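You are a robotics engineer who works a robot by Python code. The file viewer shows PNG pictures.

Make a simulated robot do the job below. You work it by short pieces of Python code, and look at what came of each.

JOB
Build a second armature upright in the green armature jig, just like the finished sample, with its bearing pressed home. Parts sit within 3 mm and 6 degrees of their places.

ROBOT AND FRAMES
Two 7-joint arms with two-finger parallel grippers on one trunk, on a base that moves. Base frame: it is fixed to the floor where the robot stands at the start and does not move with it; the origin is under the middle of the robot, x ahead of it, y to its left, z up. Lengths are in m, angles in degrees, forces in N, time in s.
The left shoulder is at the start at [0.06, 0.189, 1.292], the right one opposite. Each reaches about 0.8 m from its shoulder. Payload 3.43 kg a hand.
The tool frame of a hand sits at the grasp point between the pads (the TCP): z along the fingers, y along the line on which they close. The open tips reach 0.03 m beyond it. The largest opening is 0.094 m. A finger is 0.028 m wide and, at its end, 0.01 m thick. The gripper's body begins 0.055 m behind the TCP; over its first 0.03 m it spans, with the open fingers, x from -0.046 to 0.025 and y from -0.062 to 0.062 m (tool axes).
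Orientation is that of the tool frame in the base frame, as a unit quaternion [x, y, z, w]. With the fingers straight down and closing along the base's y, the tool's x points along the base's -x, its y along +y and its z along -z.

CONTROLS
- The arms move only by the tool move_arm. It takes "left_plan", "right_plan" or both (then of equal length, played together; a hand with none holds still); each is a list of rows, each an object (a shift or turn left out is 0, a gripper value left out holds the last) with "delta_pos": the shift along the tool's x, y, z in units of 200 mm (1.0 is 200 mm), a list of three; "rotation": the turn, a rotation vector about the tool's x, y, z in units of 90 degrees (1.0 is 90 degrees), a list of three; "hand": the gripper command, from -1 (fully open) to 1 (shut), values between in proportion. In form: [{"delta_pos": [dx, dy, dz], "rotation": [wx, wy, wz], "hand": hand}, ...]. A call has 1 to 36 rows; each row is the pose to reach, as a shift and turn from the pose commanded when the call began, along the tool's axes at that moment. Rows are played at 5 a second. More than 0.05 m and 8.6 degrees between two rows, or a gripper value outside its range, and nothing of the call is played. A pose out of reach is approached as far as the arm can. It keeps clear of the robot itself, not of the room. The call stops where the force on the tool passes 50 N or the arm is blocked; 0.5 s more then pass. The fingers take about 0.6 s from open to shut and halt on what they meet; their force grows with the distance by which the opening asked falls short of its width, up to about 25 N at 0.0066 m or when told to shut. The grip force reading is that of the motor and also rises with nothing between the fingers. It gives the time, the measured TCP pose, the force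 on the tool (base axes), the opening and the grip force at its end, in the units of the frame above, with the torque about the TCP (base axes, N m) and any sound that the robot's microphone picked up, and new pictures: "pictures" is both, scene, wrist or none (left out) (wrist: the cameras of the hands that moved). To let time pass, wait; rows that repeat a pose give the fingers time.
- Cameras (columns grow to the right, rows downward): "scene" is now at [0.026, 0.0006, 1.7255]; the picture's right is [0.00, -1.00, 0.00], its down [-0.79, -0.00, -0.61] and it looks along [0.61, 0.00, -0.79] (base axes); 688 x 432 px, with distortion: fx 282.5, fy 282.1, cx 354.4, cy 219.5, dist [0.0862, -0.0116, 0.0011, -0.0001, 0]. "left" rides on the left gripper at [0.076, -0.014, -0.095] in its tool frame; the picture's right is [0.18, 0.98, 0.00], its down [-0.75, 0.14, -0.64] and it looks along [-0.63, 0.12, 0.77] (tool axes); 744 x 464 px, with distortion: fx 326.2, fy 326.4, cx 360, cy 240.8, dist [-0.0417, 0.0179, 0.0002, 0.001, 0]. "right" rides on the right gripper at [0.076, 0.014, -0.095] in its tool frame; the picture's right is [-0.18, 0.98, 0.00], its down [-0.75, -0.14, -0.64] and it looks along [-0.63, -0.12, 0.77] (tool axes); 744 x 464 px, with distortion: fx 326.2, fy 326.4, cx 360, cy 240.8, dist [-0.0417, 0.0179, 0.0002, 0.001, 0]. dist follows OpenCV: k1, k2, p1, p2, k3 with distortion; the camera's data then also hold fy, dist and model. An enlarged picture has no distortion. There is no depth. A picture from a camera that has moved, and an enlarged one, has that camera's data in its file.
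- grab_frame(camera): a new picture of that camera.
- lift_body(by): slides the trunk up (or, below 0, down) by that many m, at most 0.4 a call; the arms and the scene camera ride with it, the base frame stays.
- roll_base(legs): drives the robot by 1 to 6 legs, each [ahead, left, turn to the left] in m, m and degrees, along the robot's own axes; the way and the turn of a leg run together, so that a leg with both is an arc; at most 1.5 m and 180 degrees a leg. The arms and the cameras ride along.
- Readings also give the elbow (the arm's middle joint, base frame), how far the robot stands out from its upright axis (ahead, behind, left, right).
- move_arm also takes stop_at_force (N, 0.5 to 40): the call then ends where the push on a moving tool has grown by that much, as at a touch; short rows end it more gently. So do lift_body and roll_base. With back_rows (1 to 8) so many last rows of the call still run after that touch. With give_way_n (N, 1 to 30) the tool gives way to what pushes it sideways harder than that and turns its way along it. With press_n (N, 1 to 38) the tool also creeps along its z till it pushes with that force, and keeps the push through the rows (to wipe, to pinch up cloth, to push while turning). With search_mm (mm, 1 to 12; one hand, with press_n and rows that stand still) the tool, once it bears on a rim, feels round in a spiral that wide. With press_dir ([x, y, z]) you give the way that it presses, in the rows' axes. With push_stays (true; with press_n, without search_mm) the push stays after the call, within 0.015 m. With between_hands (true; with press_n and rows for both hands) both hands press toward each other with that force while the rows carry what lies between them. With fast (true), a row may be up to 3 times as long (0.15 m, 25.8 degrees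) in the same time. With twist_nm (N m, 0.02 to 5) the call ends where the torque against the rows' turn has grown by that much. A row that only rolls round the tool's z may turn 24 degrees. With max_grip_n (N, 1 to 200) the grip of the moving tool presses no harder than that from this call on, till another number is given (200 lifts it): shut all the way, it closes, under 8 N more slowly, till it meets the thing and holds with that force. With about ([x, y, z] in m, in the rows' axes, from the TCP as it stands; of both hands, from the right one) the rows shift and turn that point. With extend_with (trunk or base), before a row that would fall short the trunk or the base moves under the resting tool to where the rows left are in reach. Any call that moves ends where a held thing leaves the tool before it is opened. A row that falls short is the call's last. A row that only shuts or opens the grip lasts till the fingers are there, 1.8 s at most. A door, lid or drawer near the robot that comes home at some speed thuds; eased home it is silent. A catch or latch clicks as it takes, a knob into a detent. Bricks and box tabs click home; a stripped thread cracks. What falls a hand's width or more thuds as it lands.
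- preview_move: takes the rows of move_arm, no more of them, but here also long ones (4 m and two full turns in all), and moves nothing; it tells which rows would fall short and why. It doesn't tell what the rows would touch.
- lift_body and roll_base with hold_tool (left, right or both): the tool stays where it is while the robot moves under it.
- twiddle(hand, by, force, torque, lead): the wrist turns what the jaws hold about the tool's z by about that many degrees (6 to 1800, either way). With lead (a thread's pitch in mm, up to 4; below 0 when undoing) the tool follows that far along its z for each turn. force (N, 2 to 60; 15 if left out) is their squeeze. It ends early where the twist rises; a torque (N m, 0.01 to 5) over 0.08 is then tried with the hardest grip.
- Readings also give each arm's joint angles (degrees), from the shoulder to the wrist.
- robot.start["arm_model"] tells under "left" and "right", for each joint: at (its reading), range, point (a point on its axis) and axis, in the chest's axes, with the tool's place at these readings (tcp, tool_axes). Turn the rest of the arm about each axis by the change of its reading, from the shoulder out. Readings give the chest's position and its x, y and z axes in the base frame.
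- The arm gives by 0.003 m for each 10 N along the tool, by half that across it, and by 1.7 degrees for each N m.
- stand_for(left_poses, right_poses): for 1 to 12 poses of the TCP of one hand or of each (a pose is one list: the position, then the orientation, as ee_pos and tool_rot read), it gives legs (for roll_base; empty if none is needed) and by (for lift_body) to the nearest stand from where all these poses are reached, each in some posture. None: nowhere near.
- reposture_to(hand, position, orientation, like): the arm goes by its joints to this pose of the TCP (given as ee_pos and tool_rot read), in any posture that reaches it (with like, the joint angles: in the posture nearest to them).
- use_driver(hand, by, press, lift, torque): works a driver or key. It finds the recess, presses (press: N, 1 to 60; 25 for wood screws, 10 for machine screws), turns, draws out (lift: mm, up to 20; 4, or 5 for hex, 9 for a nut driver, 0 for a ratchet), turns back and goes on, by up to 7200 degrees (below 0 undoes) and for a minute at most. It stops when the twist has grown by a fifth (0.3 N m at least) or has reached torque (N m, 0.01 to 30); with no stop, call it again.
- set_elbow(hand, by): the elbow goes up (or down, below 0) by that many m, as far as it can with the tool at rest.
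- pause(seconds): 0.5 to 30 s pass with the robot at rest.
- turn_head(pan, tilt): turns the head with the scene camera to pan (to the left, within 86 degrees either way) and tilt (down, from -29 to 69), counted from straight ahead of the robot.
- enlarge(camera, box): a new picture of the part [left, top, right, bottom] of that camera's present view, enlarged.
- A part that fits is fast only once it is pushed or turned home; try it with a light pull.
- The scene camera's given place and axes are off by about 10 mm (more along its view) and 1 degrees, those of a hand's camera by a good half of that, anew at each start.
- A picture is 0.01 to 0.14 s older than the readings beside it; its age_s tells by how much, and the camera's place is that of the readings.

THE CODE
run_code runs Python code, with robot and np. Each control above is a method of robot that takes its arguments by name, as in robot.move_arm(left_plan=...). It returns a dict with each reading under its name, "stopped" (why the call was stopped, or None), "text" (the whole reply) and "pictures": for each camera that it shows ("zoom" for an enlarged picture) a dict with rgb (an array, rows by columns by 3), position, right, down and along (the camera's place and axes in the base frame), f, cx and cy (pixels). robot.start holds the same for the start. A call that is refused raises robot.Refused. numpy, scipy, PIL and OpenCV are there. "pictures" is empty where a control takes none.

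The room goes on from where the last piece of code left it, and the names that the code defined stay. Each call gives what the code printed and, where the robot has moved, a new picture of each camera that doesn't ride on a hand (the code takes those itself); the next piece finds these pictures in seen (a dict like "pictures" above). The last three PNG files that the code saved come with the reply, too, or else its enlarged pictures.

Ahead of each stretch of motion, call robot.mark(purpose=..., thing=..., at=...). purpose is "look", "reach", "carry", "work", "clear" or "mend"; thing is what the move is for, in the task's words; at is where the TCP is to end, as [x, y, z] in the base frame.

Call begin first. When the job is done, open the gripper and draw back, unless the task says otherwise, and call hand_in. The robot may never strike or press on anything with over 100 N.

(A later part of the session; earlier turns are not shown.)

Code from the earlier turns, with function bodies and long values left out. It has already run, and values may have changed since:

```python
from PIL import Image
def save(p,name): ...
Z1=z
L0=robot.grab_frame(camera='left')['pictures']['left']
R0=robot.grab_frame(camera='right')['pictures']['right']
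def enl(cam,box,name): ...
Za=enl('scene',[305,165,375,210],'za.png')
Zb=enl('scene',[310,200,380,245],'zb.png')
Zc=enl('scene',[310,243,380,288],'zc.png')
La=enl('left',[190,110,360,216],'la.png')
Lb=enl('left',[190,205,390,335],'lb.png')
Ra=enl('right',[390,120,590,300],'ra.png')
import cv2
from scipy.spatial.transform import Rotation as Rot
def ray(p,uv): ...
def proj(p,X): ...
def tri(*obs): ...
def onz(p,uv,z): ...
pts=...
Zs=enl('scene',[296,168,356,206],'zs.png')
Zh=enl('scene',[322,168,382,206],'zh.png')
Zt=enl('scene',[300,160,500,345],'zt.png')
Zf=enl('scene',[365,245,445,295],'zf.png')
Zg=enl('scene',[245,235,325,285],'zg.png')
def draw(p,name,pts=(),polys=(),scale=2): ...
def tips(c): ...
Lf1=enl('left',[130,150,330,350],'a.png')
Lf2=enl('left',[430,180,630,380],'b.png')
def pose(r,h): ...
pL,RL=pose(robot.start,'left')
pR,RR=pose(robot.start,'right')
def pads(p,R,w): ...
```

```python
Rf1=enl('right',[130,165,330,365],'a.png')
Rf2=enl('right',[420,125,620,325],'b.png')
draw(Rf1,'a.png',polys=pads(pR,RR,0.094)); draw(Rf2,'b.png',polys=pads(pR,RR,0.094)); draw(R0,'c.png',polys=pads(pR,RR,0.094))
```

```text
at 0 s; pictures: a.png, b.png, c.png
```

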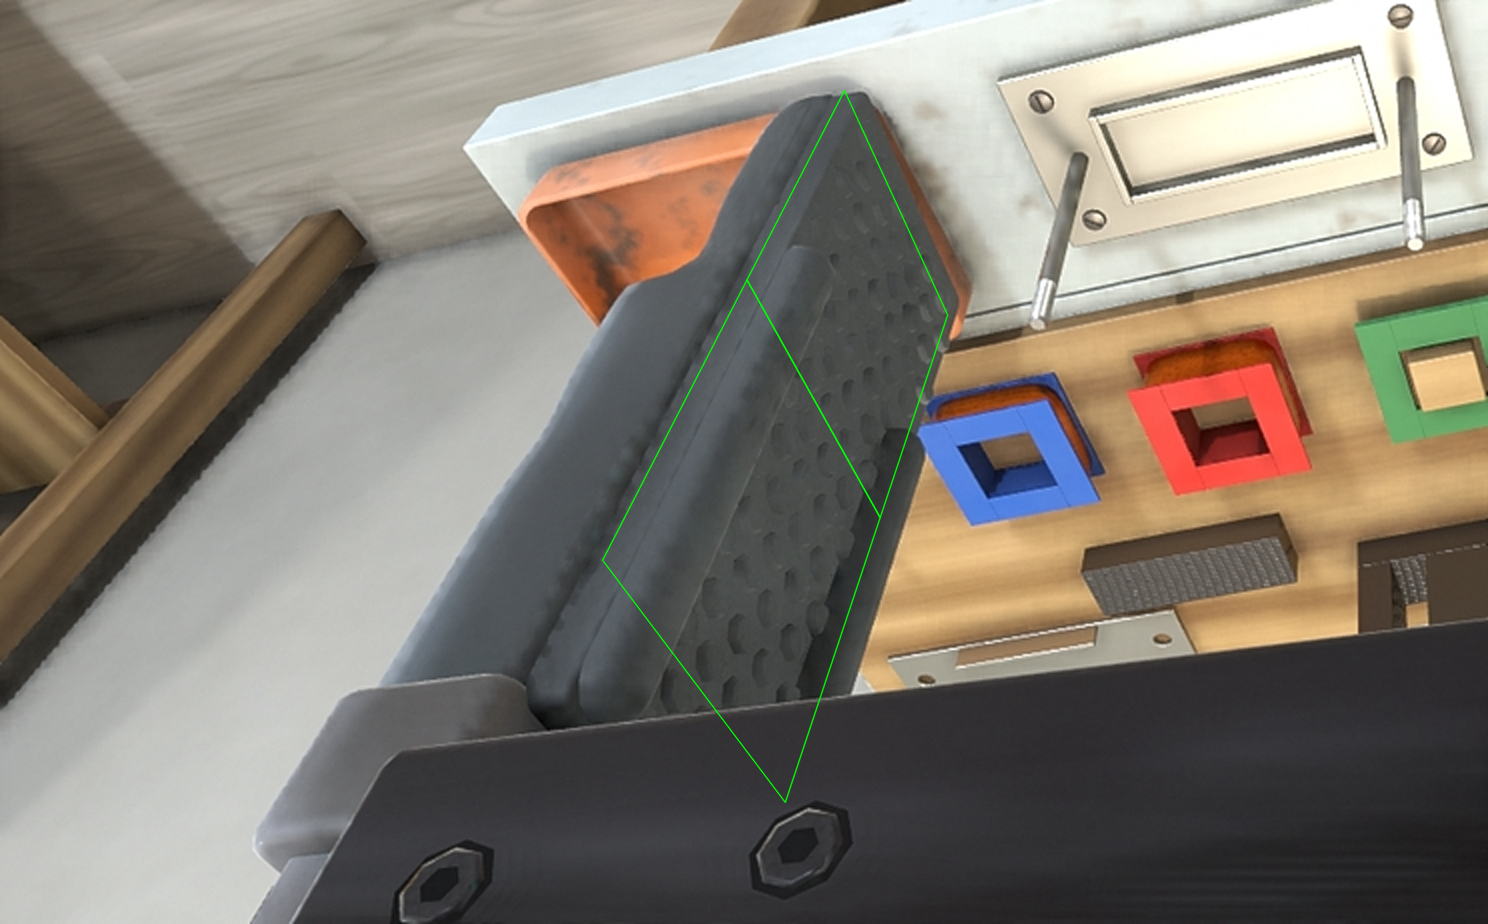

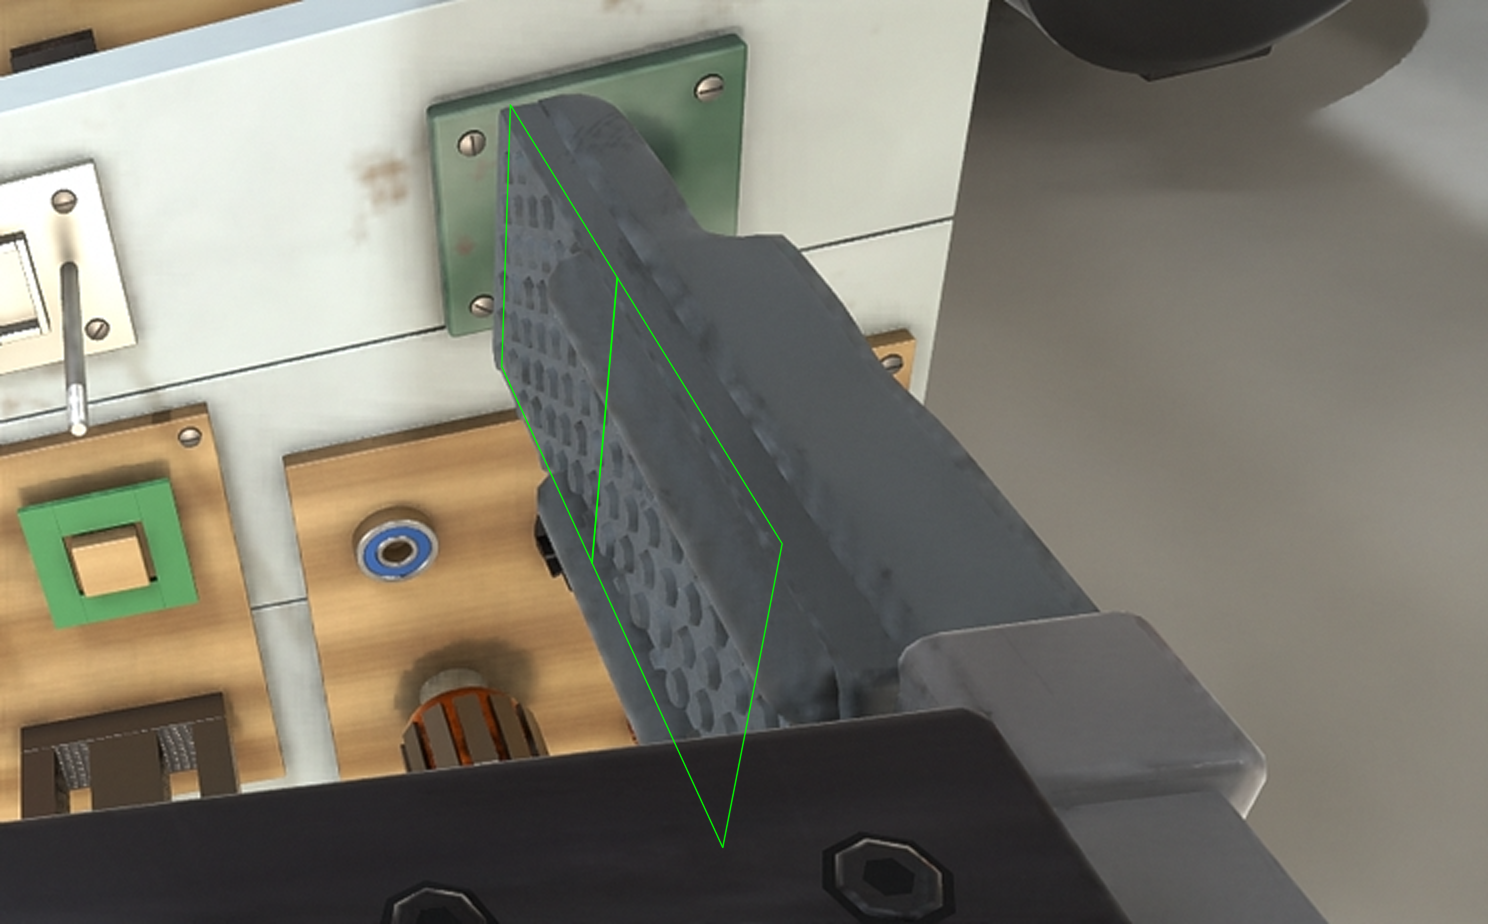

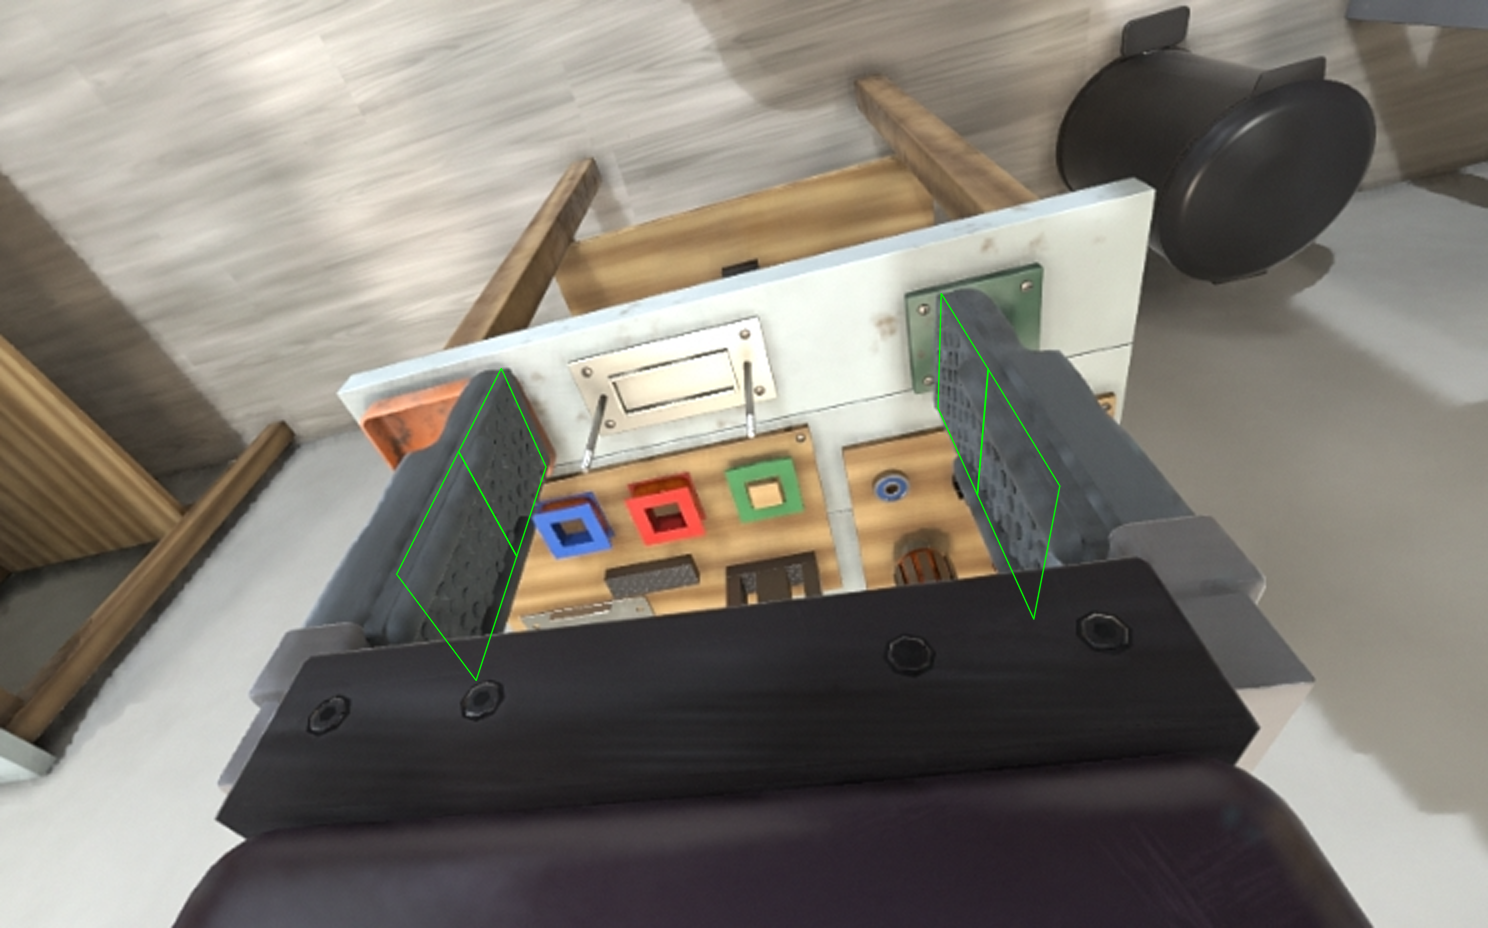

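```python
from scipy.optimize import least_squares
def h2(u,v): return ((u+.5)/2-.5,(v+.5)/2-.5)
def corr(p,e):
    C=np.array([p['right'],p['down'],p['along']],float).T
    U,_,Vt=np.linalg.svd(C); C=U@Vt
    C2=C@Rot.from_rotvec(e[3:6]).as_matrix()
    q=dict(p); q['position']=np.array(p['position'])+C@e[:3]; q['right'],q['down'],q['along']=C2.T
    return q
for p in (Z1,Za,Zb,Zc,Zs,Zh,Zt,Zf,Zg): p['cam']='scene'
for p in (L0,La,Lb,Lf1,Lf2): p['cam']='left'
for p in (R0,Ra,Rf1,Rf2): p['cam']='right'
W=dict(pts)
W['bNL']=W['bNL']+[(Zg,h2(1218,228))]
W.update({'tNL':[(Lf1,h2(412,207)),(Rf2,h2(189,436))],
'kNL':[(L0,h2(234,244)),(Rf2,h2(63,201)),(Zf,h2(416,508))],
'kFL':[(Lf1,h2(283,43)),(Rf2,h2(97,328))],
'kNR':[(L0,h2(23,222)),(Rf1,h2(1041,101))],
'kFR':[(L0,h2(68,301)),(Rf1,h2(1094,219))],
'cNL':[(La,(685,35)),(R0,h2(1154,190)),(Z1,(219,413))],
'cNR':[(Rf1,h2(464,148)),(Zt,(539,274))]})
# tool points: (picture, pose, kind, sx, sy, uv)
PL=(pL,RL);PR=(pR,RR)
T=[(Lf1,PL,'t',1,-1,h2(936,67)),(Lf1,PL,'t',-1,-1,h2(936,316)),(Lf2,PL,'t',1,1,h2(547,91)),(Lf2,PL,'t',-1,1,h2(442,298)),
(Rf1,PR,'t',1,-1,h2(866,93)),(Rf1,PR,'t',-1,-1,h2(960,300)),(Rf2,PR,'t',1,1,h2(500,110)),(Rf2,PR,'t',-1,1,h2(494,357)),
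(Zf,PR,'t',1,1,h2(227,551)),(Zf,PR,'t',1,-1,h2(934,542)),(Zg,PL,'t',1,-1,h2(1033,628))]
order=[('o',-1),('i',-1),('i',1),('o',1)]
for pic,P,uv in ((L0,PL,[(400,728),(604,748),(1053,790),(1217,804)]),(R0,PR,[(328,714),(482,699),(909,654),(1104,632)]),(Zf,PR,[(333,281),(482,279),(846,274),(995,272)][::-1]),(Zg,PL,[(244,378),(379,376),(708,372),(843,370)][::-1])):
    for (k,s),u in zip(order,uv): T.append((pic,P,k,1,s,h2(*u)))
cams=['scene','left','right']
def toolpt(g,k,sx,sy):
    if k=='t': return np.array([sx*g[0],sy*g[1],g[2]])
    return np.array([g[3],sy*(g[4] if k=='o' else g[5]),g[6]])
names=list(W)
def res(x):
    E={c:x[6*i:6*i+6] for i,c in enumerate(cams)}; g=x[18:25]; X=x[25:].reshape(-1,3); r=[]
    for c in cams:
        s=1 if c=='scene' else .55
        r+=list(E[c][:3]/(s*np.array([.008,.008,.012])))+list(E[c][3:]/(s*.014))
    r+=[(g[0]-.013)/.001,(g[1]-.047)/.0007,(g[2]-.03)/.0007,(g[3]-.025)/.003]
    for pic,P,k,sx,sy,uv in T:
        sig=(0.0025 if pic['cam']!='scene' else .0012)*pic['f']
        r+=list((proj(corr(pic,E[pic['cam']]),P[0]+P[1]@toolpt(g,k,sx,sy))-uv)/sig)
    for n,Xi in zip(names,X):
        for pic,uv in W[n]:
            sig=(0.002 if pic['cam']!='scene' else .001)*pic['f']
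            r+=list((proj(corr(pic,E[pic['cam']]),Xi)-uv)/sig)
    d=dict(zip(names,X))
    for grp in (['jNL','jNR','jFL','jFR'],['kNL','kFL','kNR','kFR'],['cNL','cNR'],['bNL','tNL']):
        for a in grp[1:]: r.append((d[a][2]-d[grp[0]][2])/.0007)
    return np.array(r)
x0=np.r_[np.zeros(18),.013,.047,.03,.025,.04,.022,-.06,np.concatenate([tri(*W[n])[0] for n in names])]
s=least_squares(res,x0,x_scale=.001); x=s.x
sd=np.sqrt(np.diag(np.linalg.inv(s.jac.T@s.jac)))
E={c:x[6*i:6*i+6] for i,c in enumerate(cams)}
np.set_printoptions(precision=4,suppress=True,linewidth=150)
for i,c in enumerate(cams): print(c,E[c][:3]*1000,np.degrees(E[c][3:]),'sd',sd[6*i:6*i+3]*1000,np.degrees(sd[6*i+3:6*i+6]))
print(x[18:25]); print('rms',np.sqrt(np.mean(s.fun**2)),np.abs(s.fun).max())
for n,X,q in zip(names,x[25:].reshape(-1,3),sd[25:].reshape(-1,3)): print(n,X,q*1000)
G=x[18:25].copy()
```

```text
scene [ 6.1578 -1.6674 -0.4066] [-0.1686 -1.1747  0.9522] sd [1.3223 3.0063 1.4779] [0.2446 0.1096 0.0861]
left [-4.3939 -5.4646 -1.5399] [ 0.0828 -0.7428  0.0734] sd [0.2721 0.7698 1.118 ] [0.2509 0.1191 0.0987]
right [-0.306   1.5587 -5.3113] [ 0.1404 -0.081   0.0218] sd [0.2518 0.7674 1.1163] [0.2327 0.1122 0.0886]
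[ 0.0136  0.0474  0.03    0.024   0.0393  0.0216 -0.0629]
rms 0.36731954946147527 1.6837752207016121
jNL [0.4689 0.0896 0.8306] [1.6598 0.7173 2.3978]
jNR [0.474  0.0218 0.8305] [1.7026 0.7292 2.415 ]
jFL [0.5268 0.0939 0.8306] [2.0069 0.8699 2.4924]
jFR [0.5316 0.0261 0.8307] [1.9589 0.7927 2.4447]
bNL [0.5806 0.1608 0.8286] [2.2302 0.9699 2.8979]
bear [ 0.6311 -0.0037  0.8308] [5.473  1.2021 6.948 ]
comm [0.7415 0.1063 0.8536] [4.6305 1.147  4.8028]
fan [0.6342 0.0753 0.8395] [3.8817 1.052  4.7723]
tNL [ 0.5675 -0.0725  0.8285] [2.3119 1.1816 2.8891]
kNL [ 0.473  -0.1014  0.8248] [1.8166 0.9113 2.5439]
kFL [ 0.5208 -0.098   0.8248] [2.0805 1.0499 2.5864]
kNR [ 0.4811 -0.2205  0.8248] [1.9849 1.4676 2.6032]
kFR [ 0.5293 -0.2174  0.8248] [2.2211 1.4933 2.6187]
cNL [0.424  0.1667 0.8187] [1.5765 0.8126 2.5348]
cNR [ 0.466  -0.4193  0.8187] [2.08   2.1014 2.5784]
at 0 s; pictures: none, as the robot has not moved
```

```python
def C(p): return corr(p,E[p['cam']])
def rh(p,uv,ax):
    o,d=ray(C(p),uv); t=((np.array(ax[:2])-o[:2])@d[:2])/(d[:2]@d[:2]); X=o+t*d
    return round(1000*float(np.cross(np.r_[d[:2]/np.linalg.norm(d[:2]),0],np.r_[X[:2]-ax[:2],0])[2]),1), round(float(X[2]),4)
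ZB=0.8265
sh=onz(C(Zh),(355.5,379),ZB); print('shaft',sh)
for n,a,b in [('holder top',(309,314),(397,311)),('collar',(322,302),(384,300)),('s1',(330,276),(373,274)),('s2',(325,137),(366,135)),('s3',(325,80),(360,78)),('s4',(326,42),(356,41)),('top',(329,35),(351,35))]:
    print(n,rh(Zh,a,sh),rh(Zh,b,sh))
sa=onz(C(Za),(218,368),ZB); print('sample',sa)
for n,a,b in [('fan',(264,325),(419,320)),('lam top',(243,190),(392,175)),('riser top',(259,140),(366,134)),('bear top',(258,77),(348,72)),('top',(289,59),(311,58))]:
    print(n,rh(Zs,a,sa),rh(Zs,b,sa))
fa=onz(C(Zb),(294,347),ZB); print('fan',fa)
for n,a,b in [('disc',(224,348),(365,345)),('hub',(259,329),(326,327)),('bore',(272,329),(313,328))]: print(n,rh(Zb,a,fa),rh(Zb,b,fa))
be=onz(C(Zb),(492,360),ZB); print('bearing',be)
for n,a,b in [('top',(456,346),(529,344)),('bore',(478,346),(507,345))]: print(n,rh(Zb,a,be),rh(Zb,b,be))
co=onz(C(Zb),(228,133),ZB); print('comm',co)
for n,a,b in [('riser',(186,128),(271,124)),('top',(191,97),(257,94)),('bore',(208,97),(240,96))]: print(n,rh(Zb,a,co),rh(Zb,b,co))
cr=onz(C(Zb),(437,185),ZB); print('core',cr)
for n,a,b in [('sleeve',(405,186),(468,184)),('lam bot',(372,150),(499,146)),('lam top',(367,96),(500,92)),('bore',(413,71),(452,70))]: print(n,rh(Zb,a,cr),rh(Zb,b,cr))
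jg=np.array([.5003,.0578,0]); 
for n,a,b in [('top',(268,183),(378,179)),('bore',(307,181),(338,180))]: print(n,rh(Zc,a,jg),rh(Zc,b,jg))
print('wall/table far edge',onz(C(Zh),(500,248),.819),onz(C(Zs),(198,290),.819))
```

```text
shaft [0.8094 0.0254 0.8265]
holder top (15.6, 0.8636) (-16.1, 0.8631)
collar (10.7, 0.8695) (-11.6, 0.8691)
s1 (7.3, 0.8829) (-8.0, 0.8829)
s2 (6.5, 0.9519) (-7.4, 0.9519)
s3 (5.5, 0.9782) (-6.1, 0.9784)
s4 (4.6, 0.9952) (-5.3, 0.995)
top (3.5, 0.9982) (-3.7, 0.9978)
sample [0.8009 0.1347 0.8265]
fan (27.3, 0.8755) (-27.6, 0.866)
lam top (25.9, 0.9434) (-24.9, 0.9401)
riser top (17.6, 0.965) (-18.0, 0.9607)
bear top (14.3, 0.993) (-15.0, 0.9896)
top (3.4, 0.9987) (-3.7, 0.9978)
fan [0.634  0.0751 0.8265]
disc (27.6, 0.8336) (-28.3, 0.8236)
hub (12.9, 0.8423) (-13.5, 0.8381)
bore (7.8, 0.841) (-8.3, 0.8382)
bearing [ 0.6265 -0.0038  0.8265]
top (14.1, 0.8373) (-14.6, 0.838)
bore (5.4, 0.8367) (-6.0, 0.8371)
comm [0.7435 0.1068 0.8265]
riser (17.1, 0.8342) (-18.6, 0.8292)
top (13.1, 0.8537) (-14.2, 0.8499)
bore (6.1, 0.852) (-7.1, 0.8499)
core [0.7142 0.0182 0.8265]
sleeve (13.3, 0.8271) (-13.0, 0.8267)
lam bot (25.9, 0.8532) (-26.0, 0.8523)
lam top (26.3, 0.8881) (-26.7, 0.8872)
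bore (7.5, 0.9013) (-7.9, 0.901)
top (19.1, 0.872) (-19.8, 0.8648)
bore (5.4, 0.8686) (-5.6, 0.8664)
wall/table far edge [ 0.8814 -0.0297  0.819 ] [0.8646 0.1992 0.819 ]
at 0 s; pictures: none, as the robot has not moved
```

```python
def ori(az,t):
    a,t=np.radians([az,t]); z=np.array([np.sin(t)*np.cos(a),np.sin(t)*np.sin(a),-np.cos(t)]); x=np.array([np.cos(t)*np.cos(a),np.cos(t)*np.sin(a),np.sin(t)])
    return np.array([x,np.cross(z,x),z]).T
AM=robot.start['arm_model']['right']
def fk(q):
    R=np.eye(3); t=np.zeros(3); P=[]
    for qi,a0,p,ax in zip(q,AM['at'],AM['point'],AM['axis']):
        p=np.array(p); ax=np.array(ax)/np.linalg.norm(ax); Ri=Rot.from_rotvec(ax*np.radians(qi-a0)).as_matrix()
        P.append(R@p+t); t=R@(p-Ri@p)+t; R=R@Ri
    return R@np.array(AM['tcp'])+t, R@np.array(AM['tool_axes']).T, P
lo,hi=np.array(AM['range']).T
def ik(p,R,chest,q0):
    f=lambda q: np.r_[(fk(q)[0]+chest-p)*1000,np.degrees(Rot.from_matrix(fk(q)[1]@R.T).as_rotvec())*3,(q-q0)*.01]
    s=least_squares(f,np.clip(q0,lo+1,hi-1),bounds=(lo,hi)); return s.x,np.linalg.norm(s.fun[:6])
def q4(R): return list(Rot.from_matrix(R).as_quat())
for az,dx,dy,dz in ((60,.15,0,-.1),(60,.15,.08,-.1),(65,.17,.05,-.05)):
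    R=ori(az,45); h=np.array([np.cos(np.radians(az)),np.sin(np.radians(az)),0])*.015
    tg=[('pre',np.r_[sh[:2],1.02]-h,R),('shaft',np.r_[sh[:2],.93]-h,R),('jig hi',np.r_[jg[:2],1.08]-h,R),('jig lo',np.r_[jg[:2],.905]-h,R),('fan',np.r_[fa[:2],.859]-h,R),('core',np.r_[cr[:2],.885]-h,R),('comm',np.r_[co[:2],.866]-h,R),('bear',np.r_[be[:2],.858],ori(az,0)),('press',np.r_[jg[:2],1.05],ori(az,0))]
    q=np.array([-10,50,20,70,-40,20,100.]); print(az,dx,dy,dz)
    for n,p,Rr in tg:
        q,e=ik(p,Rr,np.array([dx,dy,1.292+dz]),q); print('  ',n,q.round(0),round(e,1))
print(robot.stand_for(right_poses=[list(map(float,p))+q4(Rr) for n,p,Rr in tg])['text'])
print(proj(C(Zf),C(R0)['position'])*2,proj(C(Zf),R0['position'])*2,proj(C(Zg),C(L0)['position'])*2,proj(C(Zg),L0['position'])*2)
```

```text
60 0.15 0 -0.1
   pre [-8. 50. 28. 46. 59. 40. 86.] 0.0
   shaft [-8. 63. 30. 38. 65. 38. 78.] 0.0
   jig hi [-27. -18.  57. 112. 115.  25.  38.] 0.0
   jig lo [-27.   6.  84.  84. 143.  40.   5.] 0.0
   fan [-20.  40.  60.  62. 124.  33.  21.] 0.0
   core [-9. 50. 42. 61. 98. 34. 39.] 0.0
   comm [-19.  65.  29.  52.  95.  28.  53.] 0.0
   bear [-24.  51.  33.  64.   0.  32. 144.] 0.0
   press [-40.  14.  31.  93.   0.  42. 160.] 0.0
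60 0.15 0.08 -0.1
   pre [ 0. 50. 27. 50. 60. 45. 79.] 0.0
   shaft [ 0. 62. 28. 42. 65. 43. 71.] 0.0
   jig hi [ -8. -18.  52. 121.  99.  35.  36.] 0.0
   jig lo [ -8.   5.  83.  90. 127.  44.   1.] 0.0
   fan [ -8.  38.  61.  66. 114.  38.  19.] 0.0
   core [ 2. 48. 44. 62. 89. 38. 38.] 0.0
   comm [-10.  59.  36.  53.  92.  33.  47.] 0.0
   bear [-14.  44.  41.  66.   0.  29. 134.] 0.0
   press [-30.   3.  39. 100.   0.  38. 150.] 0.0
65 0.17 0.05 -0.05
   pre [-2. 53. 33. 46. 63. 45. 72.] 0.0
   shaft [-2. 68. 31. 37. 67. 43. 66.] 0.0
   jig hi [-14. -16.  65. 114. 112.  36.  23.] 0.0
   jig lo [-14.  17.  87.  80. 132.  47.  -4.] 0.0
   fan [-12.  48.  61.  59. 115.  39.  15.] 0.0
   core [-2. 57. 44. 56. 92. 39. 33.] 0.0
   comm [-13.  69.  34.  47.  93.  34.  44.] 0.0
   bear [-19.  51.  43.  62.   0.  24. 134.] 0.0
   press [-36.   9.  42.  99.   0.  30. 151.] 0.0
legs: [[0.15, -0.075, 0.0], [0.0, 0.0, 30.0]]
by: -0.1
[625.8483 557.7211] [619.8302 559.5874] [578.3441 661.8865] [535.4793 620.5208]
at 0 s; pictures: scene
```

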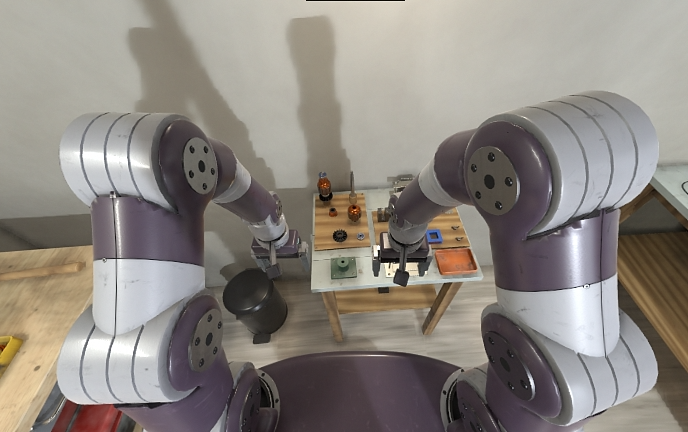

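```python
for uv in ((857,82),(880,75),(582,158),(596,160)): print(onz(C(R0),h2(*uv),0))
print('pedal',onz(C(R0),h2(1125,22),0.02))
for u in (200,300,360,420,500): print('top edge',onz(C(R0),(u,0),0.1))
print('rod',tri((C(Lf1),h2(8,112)),(C(Rf2),h2(78,429))))
az=60
R=ori(az,45); h=np.array([np.cos(np.radians(az)),np.sin(np.radians(az)),0])*.015
print(robot.stand_for(right_poses=[list(map(float,np.r_[sh[:2],.93]-h))+q4(R)])['text'])
print(robot.stand_for(right_poses=[[.86,-.1,.9]+q4(ori(180,0))])['text'])
print(robot.stand_for(right_poses=[[.80,-.1,.9]+q4(ori(180,0))])['text'])
```

```text
[0.4711 0.1112 0.    ]
[0.4678 0.1491 0.    ]
[ 0.4992 -0.374   0.    ]
[ 0.5071 -0.3505  0.    ]
pedal [0.46   0.5246 0.02  ]
top edge [ 0.2278 -0.541   0.1   ]
top edge [ 0.2833 -0.2588  0.1   ]
top edge [ 0.3157 -0.0901  0.1   ]
top edge [0.3472 0.0786 0.1   ]
top edge [0.3883 0.3041 0.1   ]
rod (array([ 0.4977, -0.1039,  0.9108]), [np.float64(0.6), np.float64(0.6)])
legs: [[0.225, 0.0, 0.0], [0.0, 0.0, 15.0]]
by: 0.0
legs: [[0.3, -0.15, 0.0], [0.0, 0.0, 30.0]]
by: -0.1
legs: [[0.225, 0.0, 0.0], [0.0, 0.0, 15.0]]
by: -0.2
at 0 s; pictures: scene
```

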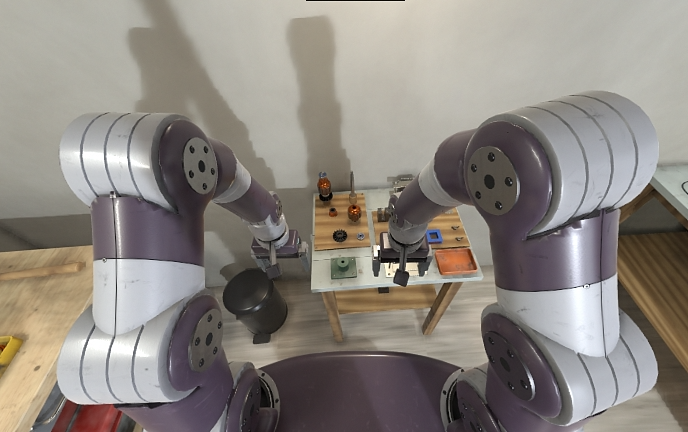

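```python
robot.mark(purpose='reach',thing='armature shaft',at=[0.468,-0.022,1.025])
r=robot.roll_base(legs=[[0.13,0.07,0]]); print(r['stopped'],r['robot x, y, heading'])
if not r['stopped']:
    r=robot.lift_body(by=-0.12)
print(r['text']); S=r
```

```text
None [0.1313, 0.0695, -0.0]
time: 4.0
left_ee_pos: [0.5024, 0.2529, 0.9909]
left_tool_rot: [0.0, 1.0, 0.0, -0.001]
left_wrist_force: [0.9, -0.5, 0.3]
left_torque: [0.0, 0.01, 0.0]
left_gripper_width: 0.0938
left_grasp_force: 0.1
left_joint angles: [-1.0, 15.7, 22.5, 117.6, 0.0, 24.3, 1.0]
left_elbow: [0.358, 0.2567, 1.4307]
right_ee_pos: [0.4683, -0.0226, 1.0253]
right_tool_rot: [0.0, 1.0, 0.001, 0.0]
right_wrist_force: [0.3, -0.1, 0.7]
right_torque: [-0.01, 0.03, 0.04]
right_gripper_width: 0.0941
right_grasp_force: 0.0
right_joint angles: [-19.1, 13.7, 11.9, 127.1, 0.0, 27.3, 19.1]
right_elbow: [0.3209, -0.0772, 1.457]
trunk travel left (down, up): [-0.744, 0.246]
robot x, y, heading: [0.1311, 0.0695, -0.0]
stands out: [0.418, 0.261, 0.263, 0.272]
chest position: [0.1316, 0.0712, 1.1722]
chest axes: [[1.0, 0.0, -0.001], [0.0, 1.0, -0.0002], [0.001, 0.0002, 1.0]]
head pan, tilt: [0.2, 52.5]
at 4 s; pictures: scene
```

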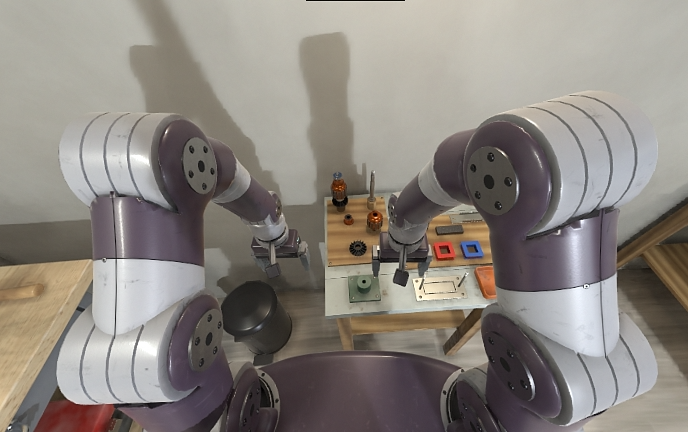

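```python
def grab(cam):
    p=robot.grab_frame(camera=cam)['pictures'][cam]; p['cam']=cam; p['P']=pose(S,'right'); return p
def zoom(cam,box):
    p=robot.enlarge(camera=cam,box=[int(round(b)) for b in box])['pictures']['zoom']; p['cam']=cam; p['P']=pose(S,'right'); return p
def circ(c,r,z,n=48):
    a=np.linspace(0,2*np.pi,n,endpoint=False); return np.c_[c[0]+r*np.cos(a),c[1]+r*np.sin(a),np.full(n,z)]
def model():
    return [circ(jg,.0195,.868),circ(jg,.0055,.868),circ(fa,.028,ZB),circ(fa,.013,ZB+.0135),circ(be,.0145,ZB+.01),circ(be,.0055,ZB+.01),circ(co,.0135,ZB+.025),circ(co,.018,ZB),circ(cr,.013,ZB),circ(cr,.0075,ZB+.0745),circ(sh,.016,ZB),circ(sh,.016,.863),circ(sh,.0036,.998),circ(sa,.0145,.991),circ(sa,.016,ZB)]
R1=grab('right');L1=grab('left');S1=zoom('scene',[300,165,420,245])
draw(C(R1),'a.png',polys=model());draw(C(L1),'b.png',polys=model());draw(C(S1),'c.png',polys=model())
```

```text
at 4 s; pictures: a.png, b.png, c.png
```

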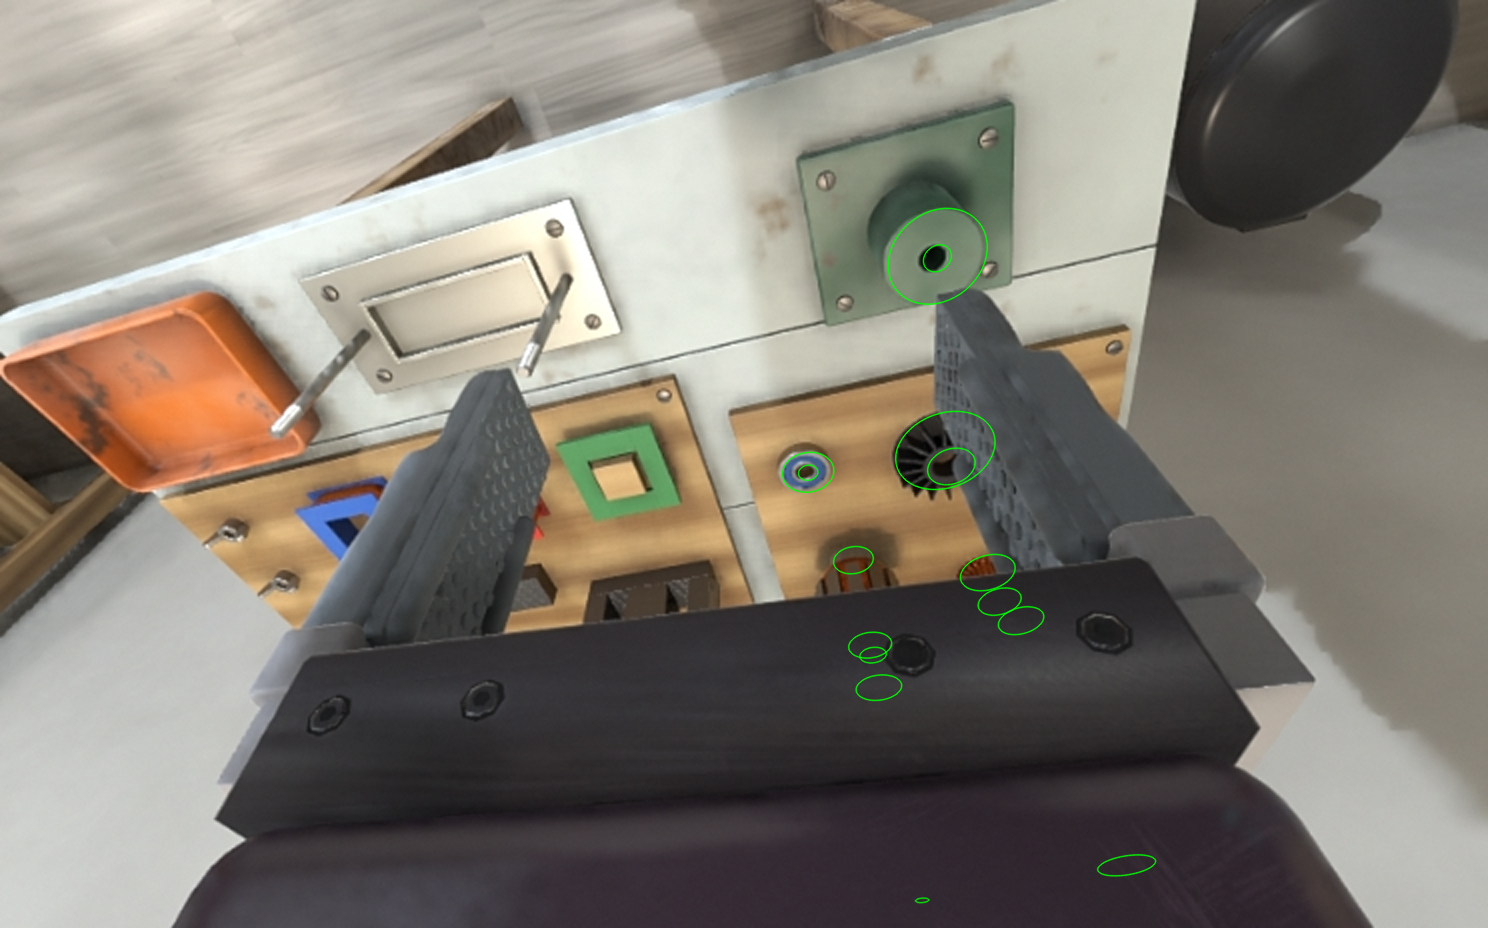

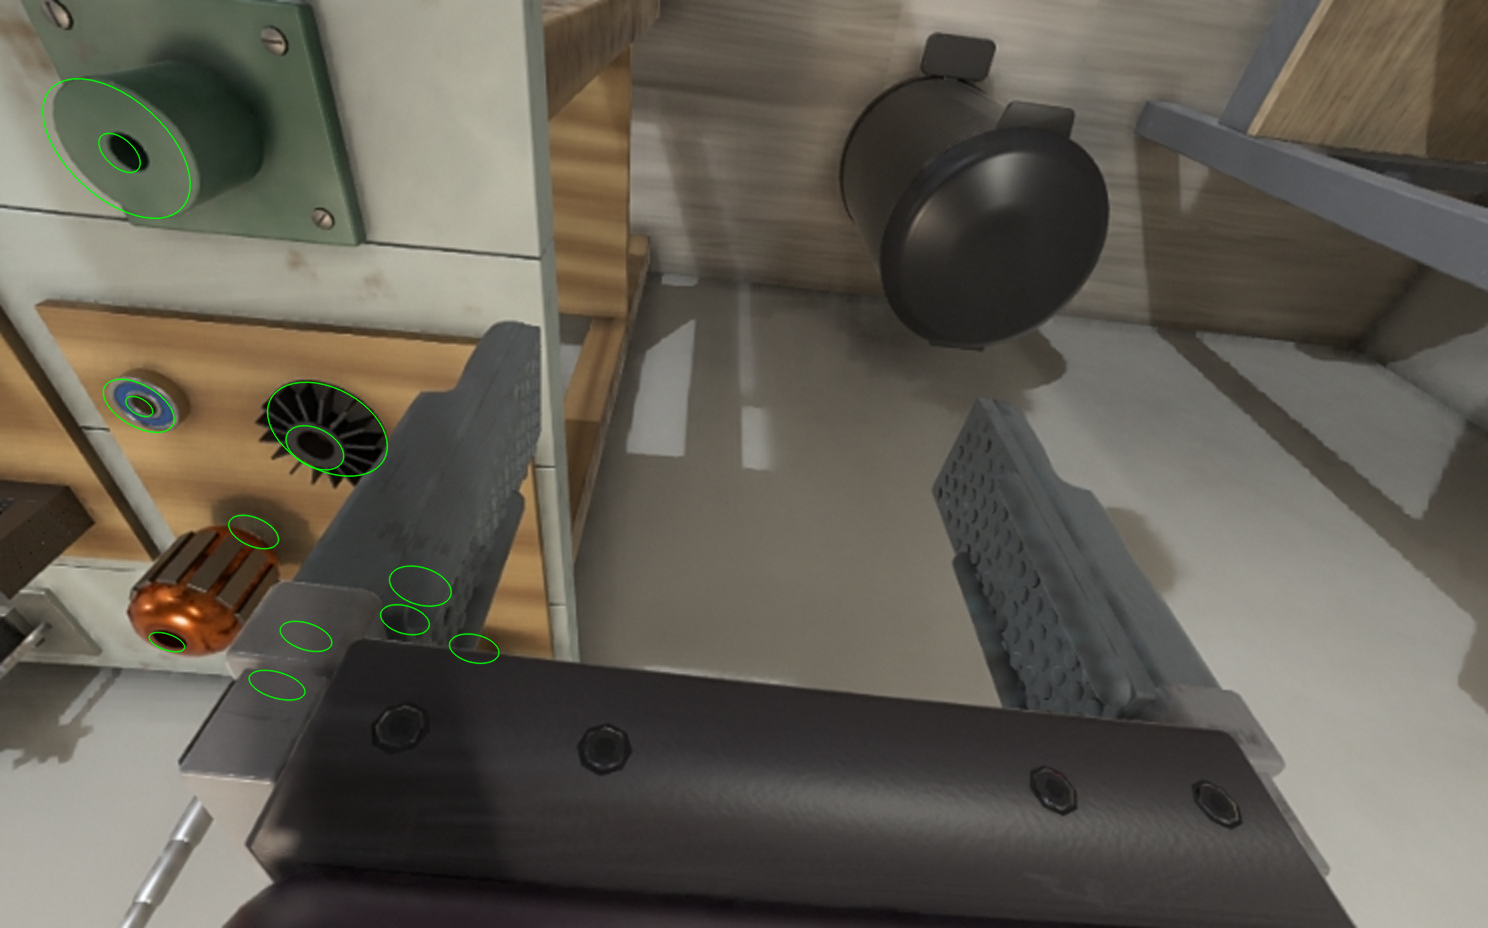

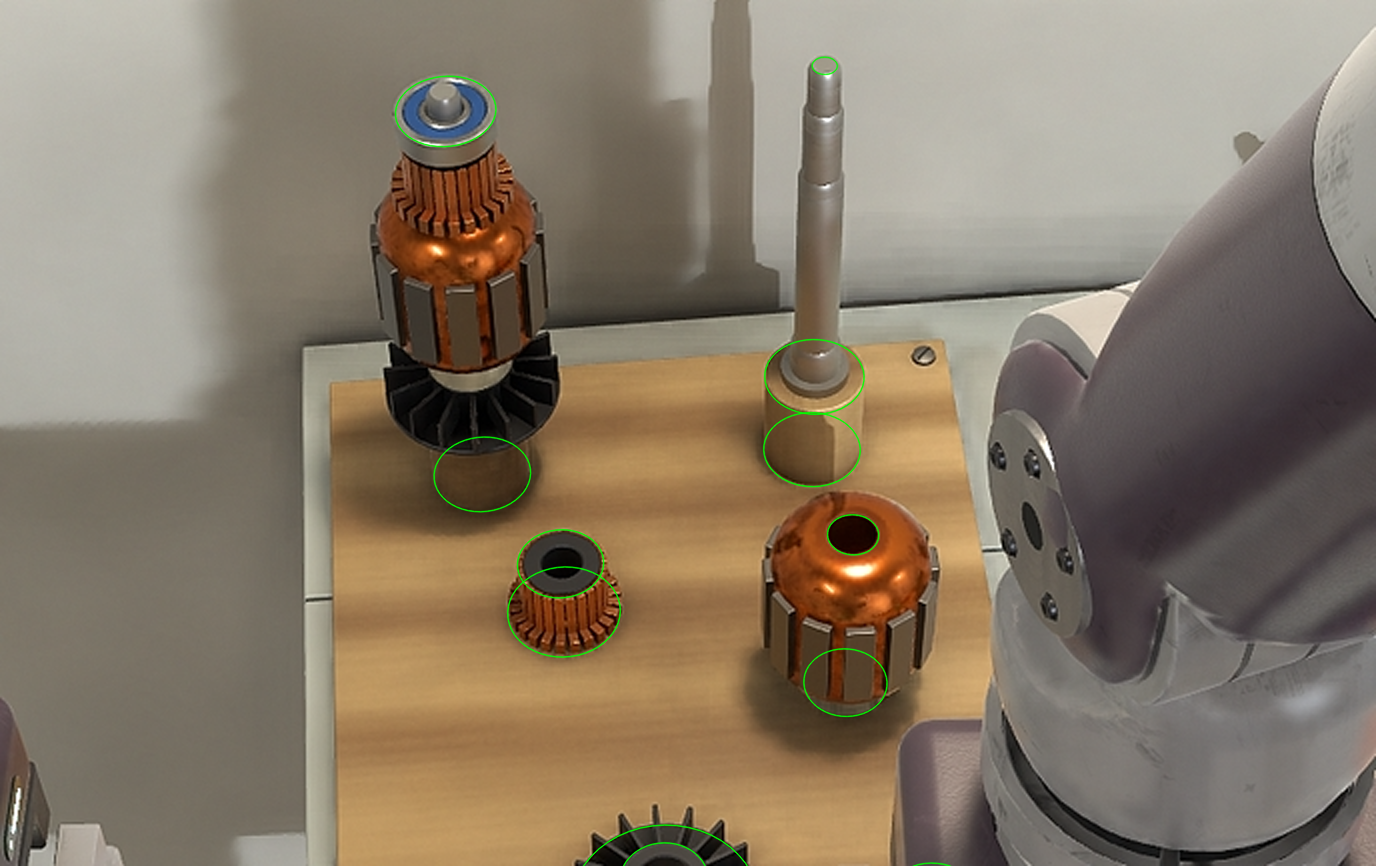

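```python
R1a=zoom('right',[380,35,600,200]); L1a=zoom('left',[0,0,200,125]); S1a=zoom('scene',[315,235,425,305])
def hand_for(w): return float(np.clip(1-2*w/0.094,-1,1))
def mkrows(P,Rs,H,base=None):
    p0,R0_=base if base is not None else pose(S,'right'); rows=[]
    for p,R,h in zip(P,Rs,H):
        row={'delta_pos':[float(v) for v in R0_.T@(np.array(p)-p0)/0.2],'rotation':[float(v) for v in np.degrees(Rot.from_matrix(R0_.T@R).as_rotvec())/90]}
        if h is not None: row['hand']=float(h)
        rows.append(row)
    return rows
def path(wps,R1=None,step=0.035,rstep=7.5,w=None,rr=(0,1),wr=(0,1),blend=0.03,nmin=2):
    p0,R0_=pose(S,'right'); R1=R0_ if R1 is None else R1
    V=[p0]+[np.array(v,float) for v in wps]; D=[V[0]]
    for a,b,c in zip(V,V[1:],V[2:]):
        la,lc=np.linalg.norm(a-b),np.linalg.norm(c-b); a1=b+(a-b)*min(blend/la,.5); c1=b+(c-b)*min(blend/lc,.5)
        D+=[(1-t)**2*a1+2*t*(1-t)*b+t*t*c1 for t in np.linspace(0,1,12)]
    D=np.array(D+[V[-1]]); L=np.r_[0,np.cumsum(np.linalg.norm(np.diff(D,axis=0),axis=1)+1e-9)]
    rv=Rot.from_matrix(R0_.T@R1).as_rotvec(); ang=np.degrees(np.linalg.norm(rv))
    for n in range(nmin,37):
        k=np.arange(n); v=np.minimum(1,np.minimum(k+1,n-k)/3.); s=np.cumsum(v)/v.sum()
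        if v.max()/v.sum()*L[-1]<=step and v.max()/v.sum()*ang/(rr[1]-rr[0])<=rstep: break
    P=np.array([np.interp(s*L[-1],L,D[:,i]) for i in range(3)]).T
    Rs=[R0_@Rot.from_rotvec(rv*np.clip((u-rr[0])/(rr[1]-rr[0]),0,1)).as_matrix() for u in s]
    H=[None if (w is None or u<wr[0]) else hand_for(w) for u in s]
    return P,Rs,H
def show(r):
    p,R=pose(r,'right'); az_=np.degrees(np.arctan2(R[0,1],-R[1,1]))
    print('t',r['time'],'stop',r['stopped'],'p',p,'az %.2f tilt %.2f roll %.2f'%(az_,np.degrees(np.arctan2(R[2,0],-R[2,2])),np.degrees(np.arcsin(R[2,1]))),'F',r['right_wrist_force'],'T',r['right_torque'],'w',r['right_gripper_width'],'g',r['right_grasp_force'],'q',r['right_joint angles'],'chest',r['chest position'])
    known=('time','left_','right_','trunk','robot x','stands','chest','head')
    for l in r['text'].split('\n'):
        if not l.startswith(known): print('   >',l)
def run(PRH,**kw):
    global S
    S=robot.move_arm(right_plan=mkrows(*PRH),**kw); show(S); return S
def prev(PRH): print(len(PRH[0]),robot.preview_move(right_plan=mkrows(*PRH))['text'])
RT=ori(60,45); hd=np.array([.5,np.sqrt(.75),0]); up=np.array([0,0,1.])
gS=np.array([0,0,.021])
pg=np.r_[sh[:2],.925]-RT@gS
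pre=pg-.045*hd+.025*up
pl=path([pre],RT,w=0.05); prev(pl)
```

```text
19 every row is in reach
at 4 s; pictures: scene, 032_zoom.png, 033_zoom.png, 034_zoom.png
```

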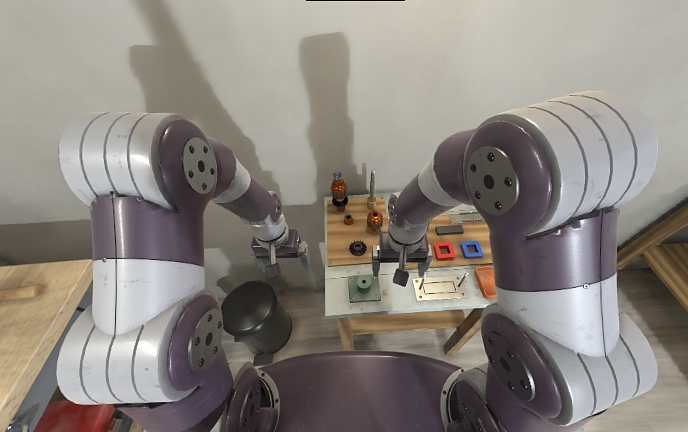

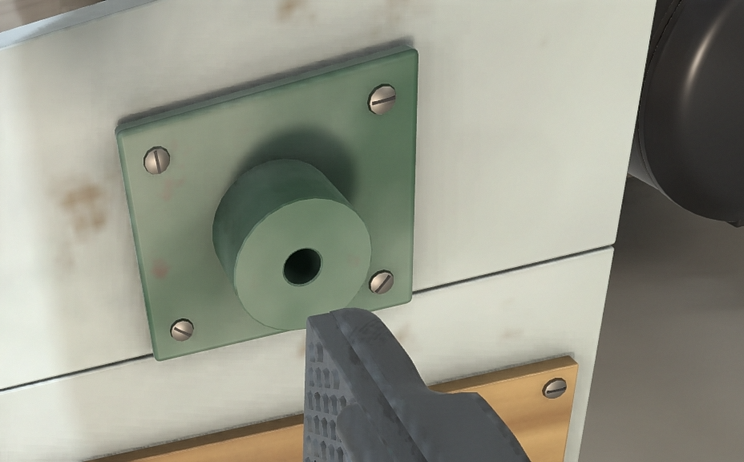

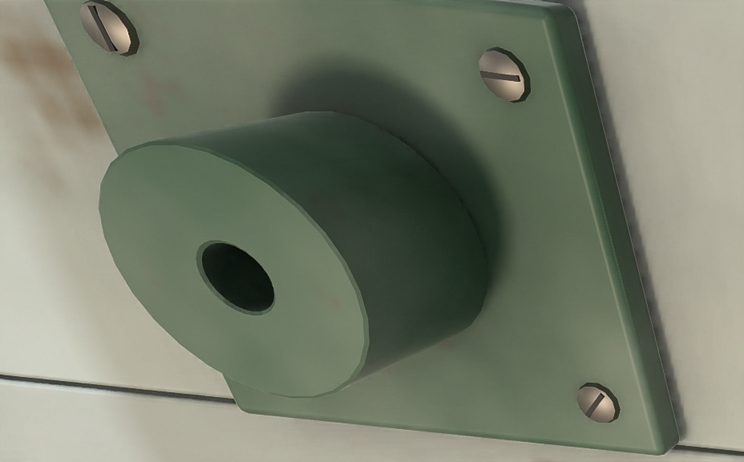

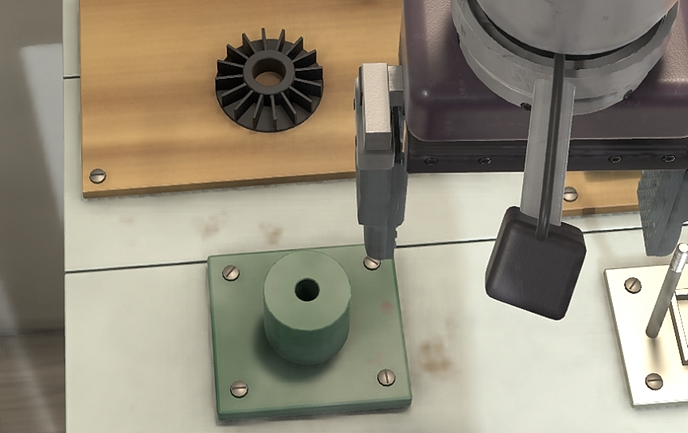

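```python
def boxpts(lo_,hi_,d=.004):
    g=[np.linspace(a,b,max(2,int((b-a)/d)+1)) for a,b in zip(lo_,hi_)]; return np.array(np.meshgrid(*g)).reshape(3,-1).T
CT=np.array([[-0.1836,0.983,0],[-0.7538,-0.1411,-0.6419],[-0.631,-0.1174,0.7668]]).T
def handpts(w):
    f=np.r_[boxpts([-.014,w/2,0],[.014,w/2+.01,.03]),boxpts([-.014,w/2,-.085],[.016,w/2+.016,0.003])]
    body=boxpts([-.046,-.05,-.11],[.025,.05,-.055]); wr=boxpts([-.04,-.04,-.23],[.04,.04,-.11],.008)
    cam=boxpts([-.017,-.017,-.03],[.017,.017,.003])@CT.T+[.076,.014,-.095]
    return {'fing':np.r_[f,f*[1,-1,1]],'body':body,'wrist':wr,'cam':cam}
OB={'sample':[(sa,.028,ZB,.955),(sa,.018,.955,.999)],'shaft':[(sh,.007,.86,.999)],'holder':[(sh,.016,ZB,.864)],'core':[(cr,.0265,ZB,.902)],'comm':[(co,.018,ZB,.833),(co,.0135,ZB,.852)],'fan':[(fa,.028,ZB,.84)],'bear':[(be,.0145,ZB,.837)],'jig':[(jg,.02,.82,.868)],'rod':[((.4977,-.104),.004,.82,.912)],'ecore':[((.69,-.10),.045,.82,.87)],'trafo':[((.82,-.15),.06,.82,.915)],'left':[((.502,.253),.075,.96,1.2)]}
def clear(PRH,w):
    out={}; hp=handpts(w)
    for p,R in zip(PRH[0],PRH[1]):
        for part,pp in hp.items():
            X=p+pp@R.T
            for n,cs in OB.items():
                for c,r,z0,z1 in cs:
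                    dr=np.hypot(X[:,0]-c[0],X[:,1]-c[1])-r; dz=np.maximum(X[:,2]-z1,z0-X[:,2])
                    d=np.where((dr<0)&(dz<0),np.maximum(dr,dz),np.hypot(np.maximum(dr,0),np.maximum(dz,0))).min()
                    if d<out.get((n,part),.03): out[(n,part)]=d
            d=X[:,2].min()-ZB
            if d<out.get(('board',part),.03): out[('board',part)]=d
    print({k:round(float(v)*1000,1) for k,v in out.items()}); return min(out.values(),default=.03)
if clear(pl,.05)>.01:
    robot.mark(purpose='reach',thing='armature shaft',at=[float(v) for v in pre])
    run(pl)
    R2=grab('right'); draw(C(R2),'a.png',polys=model())
```

```text
{('shaft', 'fing'): 28.8}
t 8.7 stop None p [ 0.779  -0.0273  0.965 ] az 60.01 tilt 44.60 roll 0.11 F [-0.1, -0.2, -0.5] T [0.01, -0.01, 0.0] w 0.0494 g 0.1 q [3.7, 62.7, 2.8, 69.8, 66.2, 43.5, 66.0] chest [0.1335, 0.0696, 1.172]
   > right joints allow a turn about the tool's z of: [100.0, -250.0]
at 9 s; pictures: scene, a.png
```

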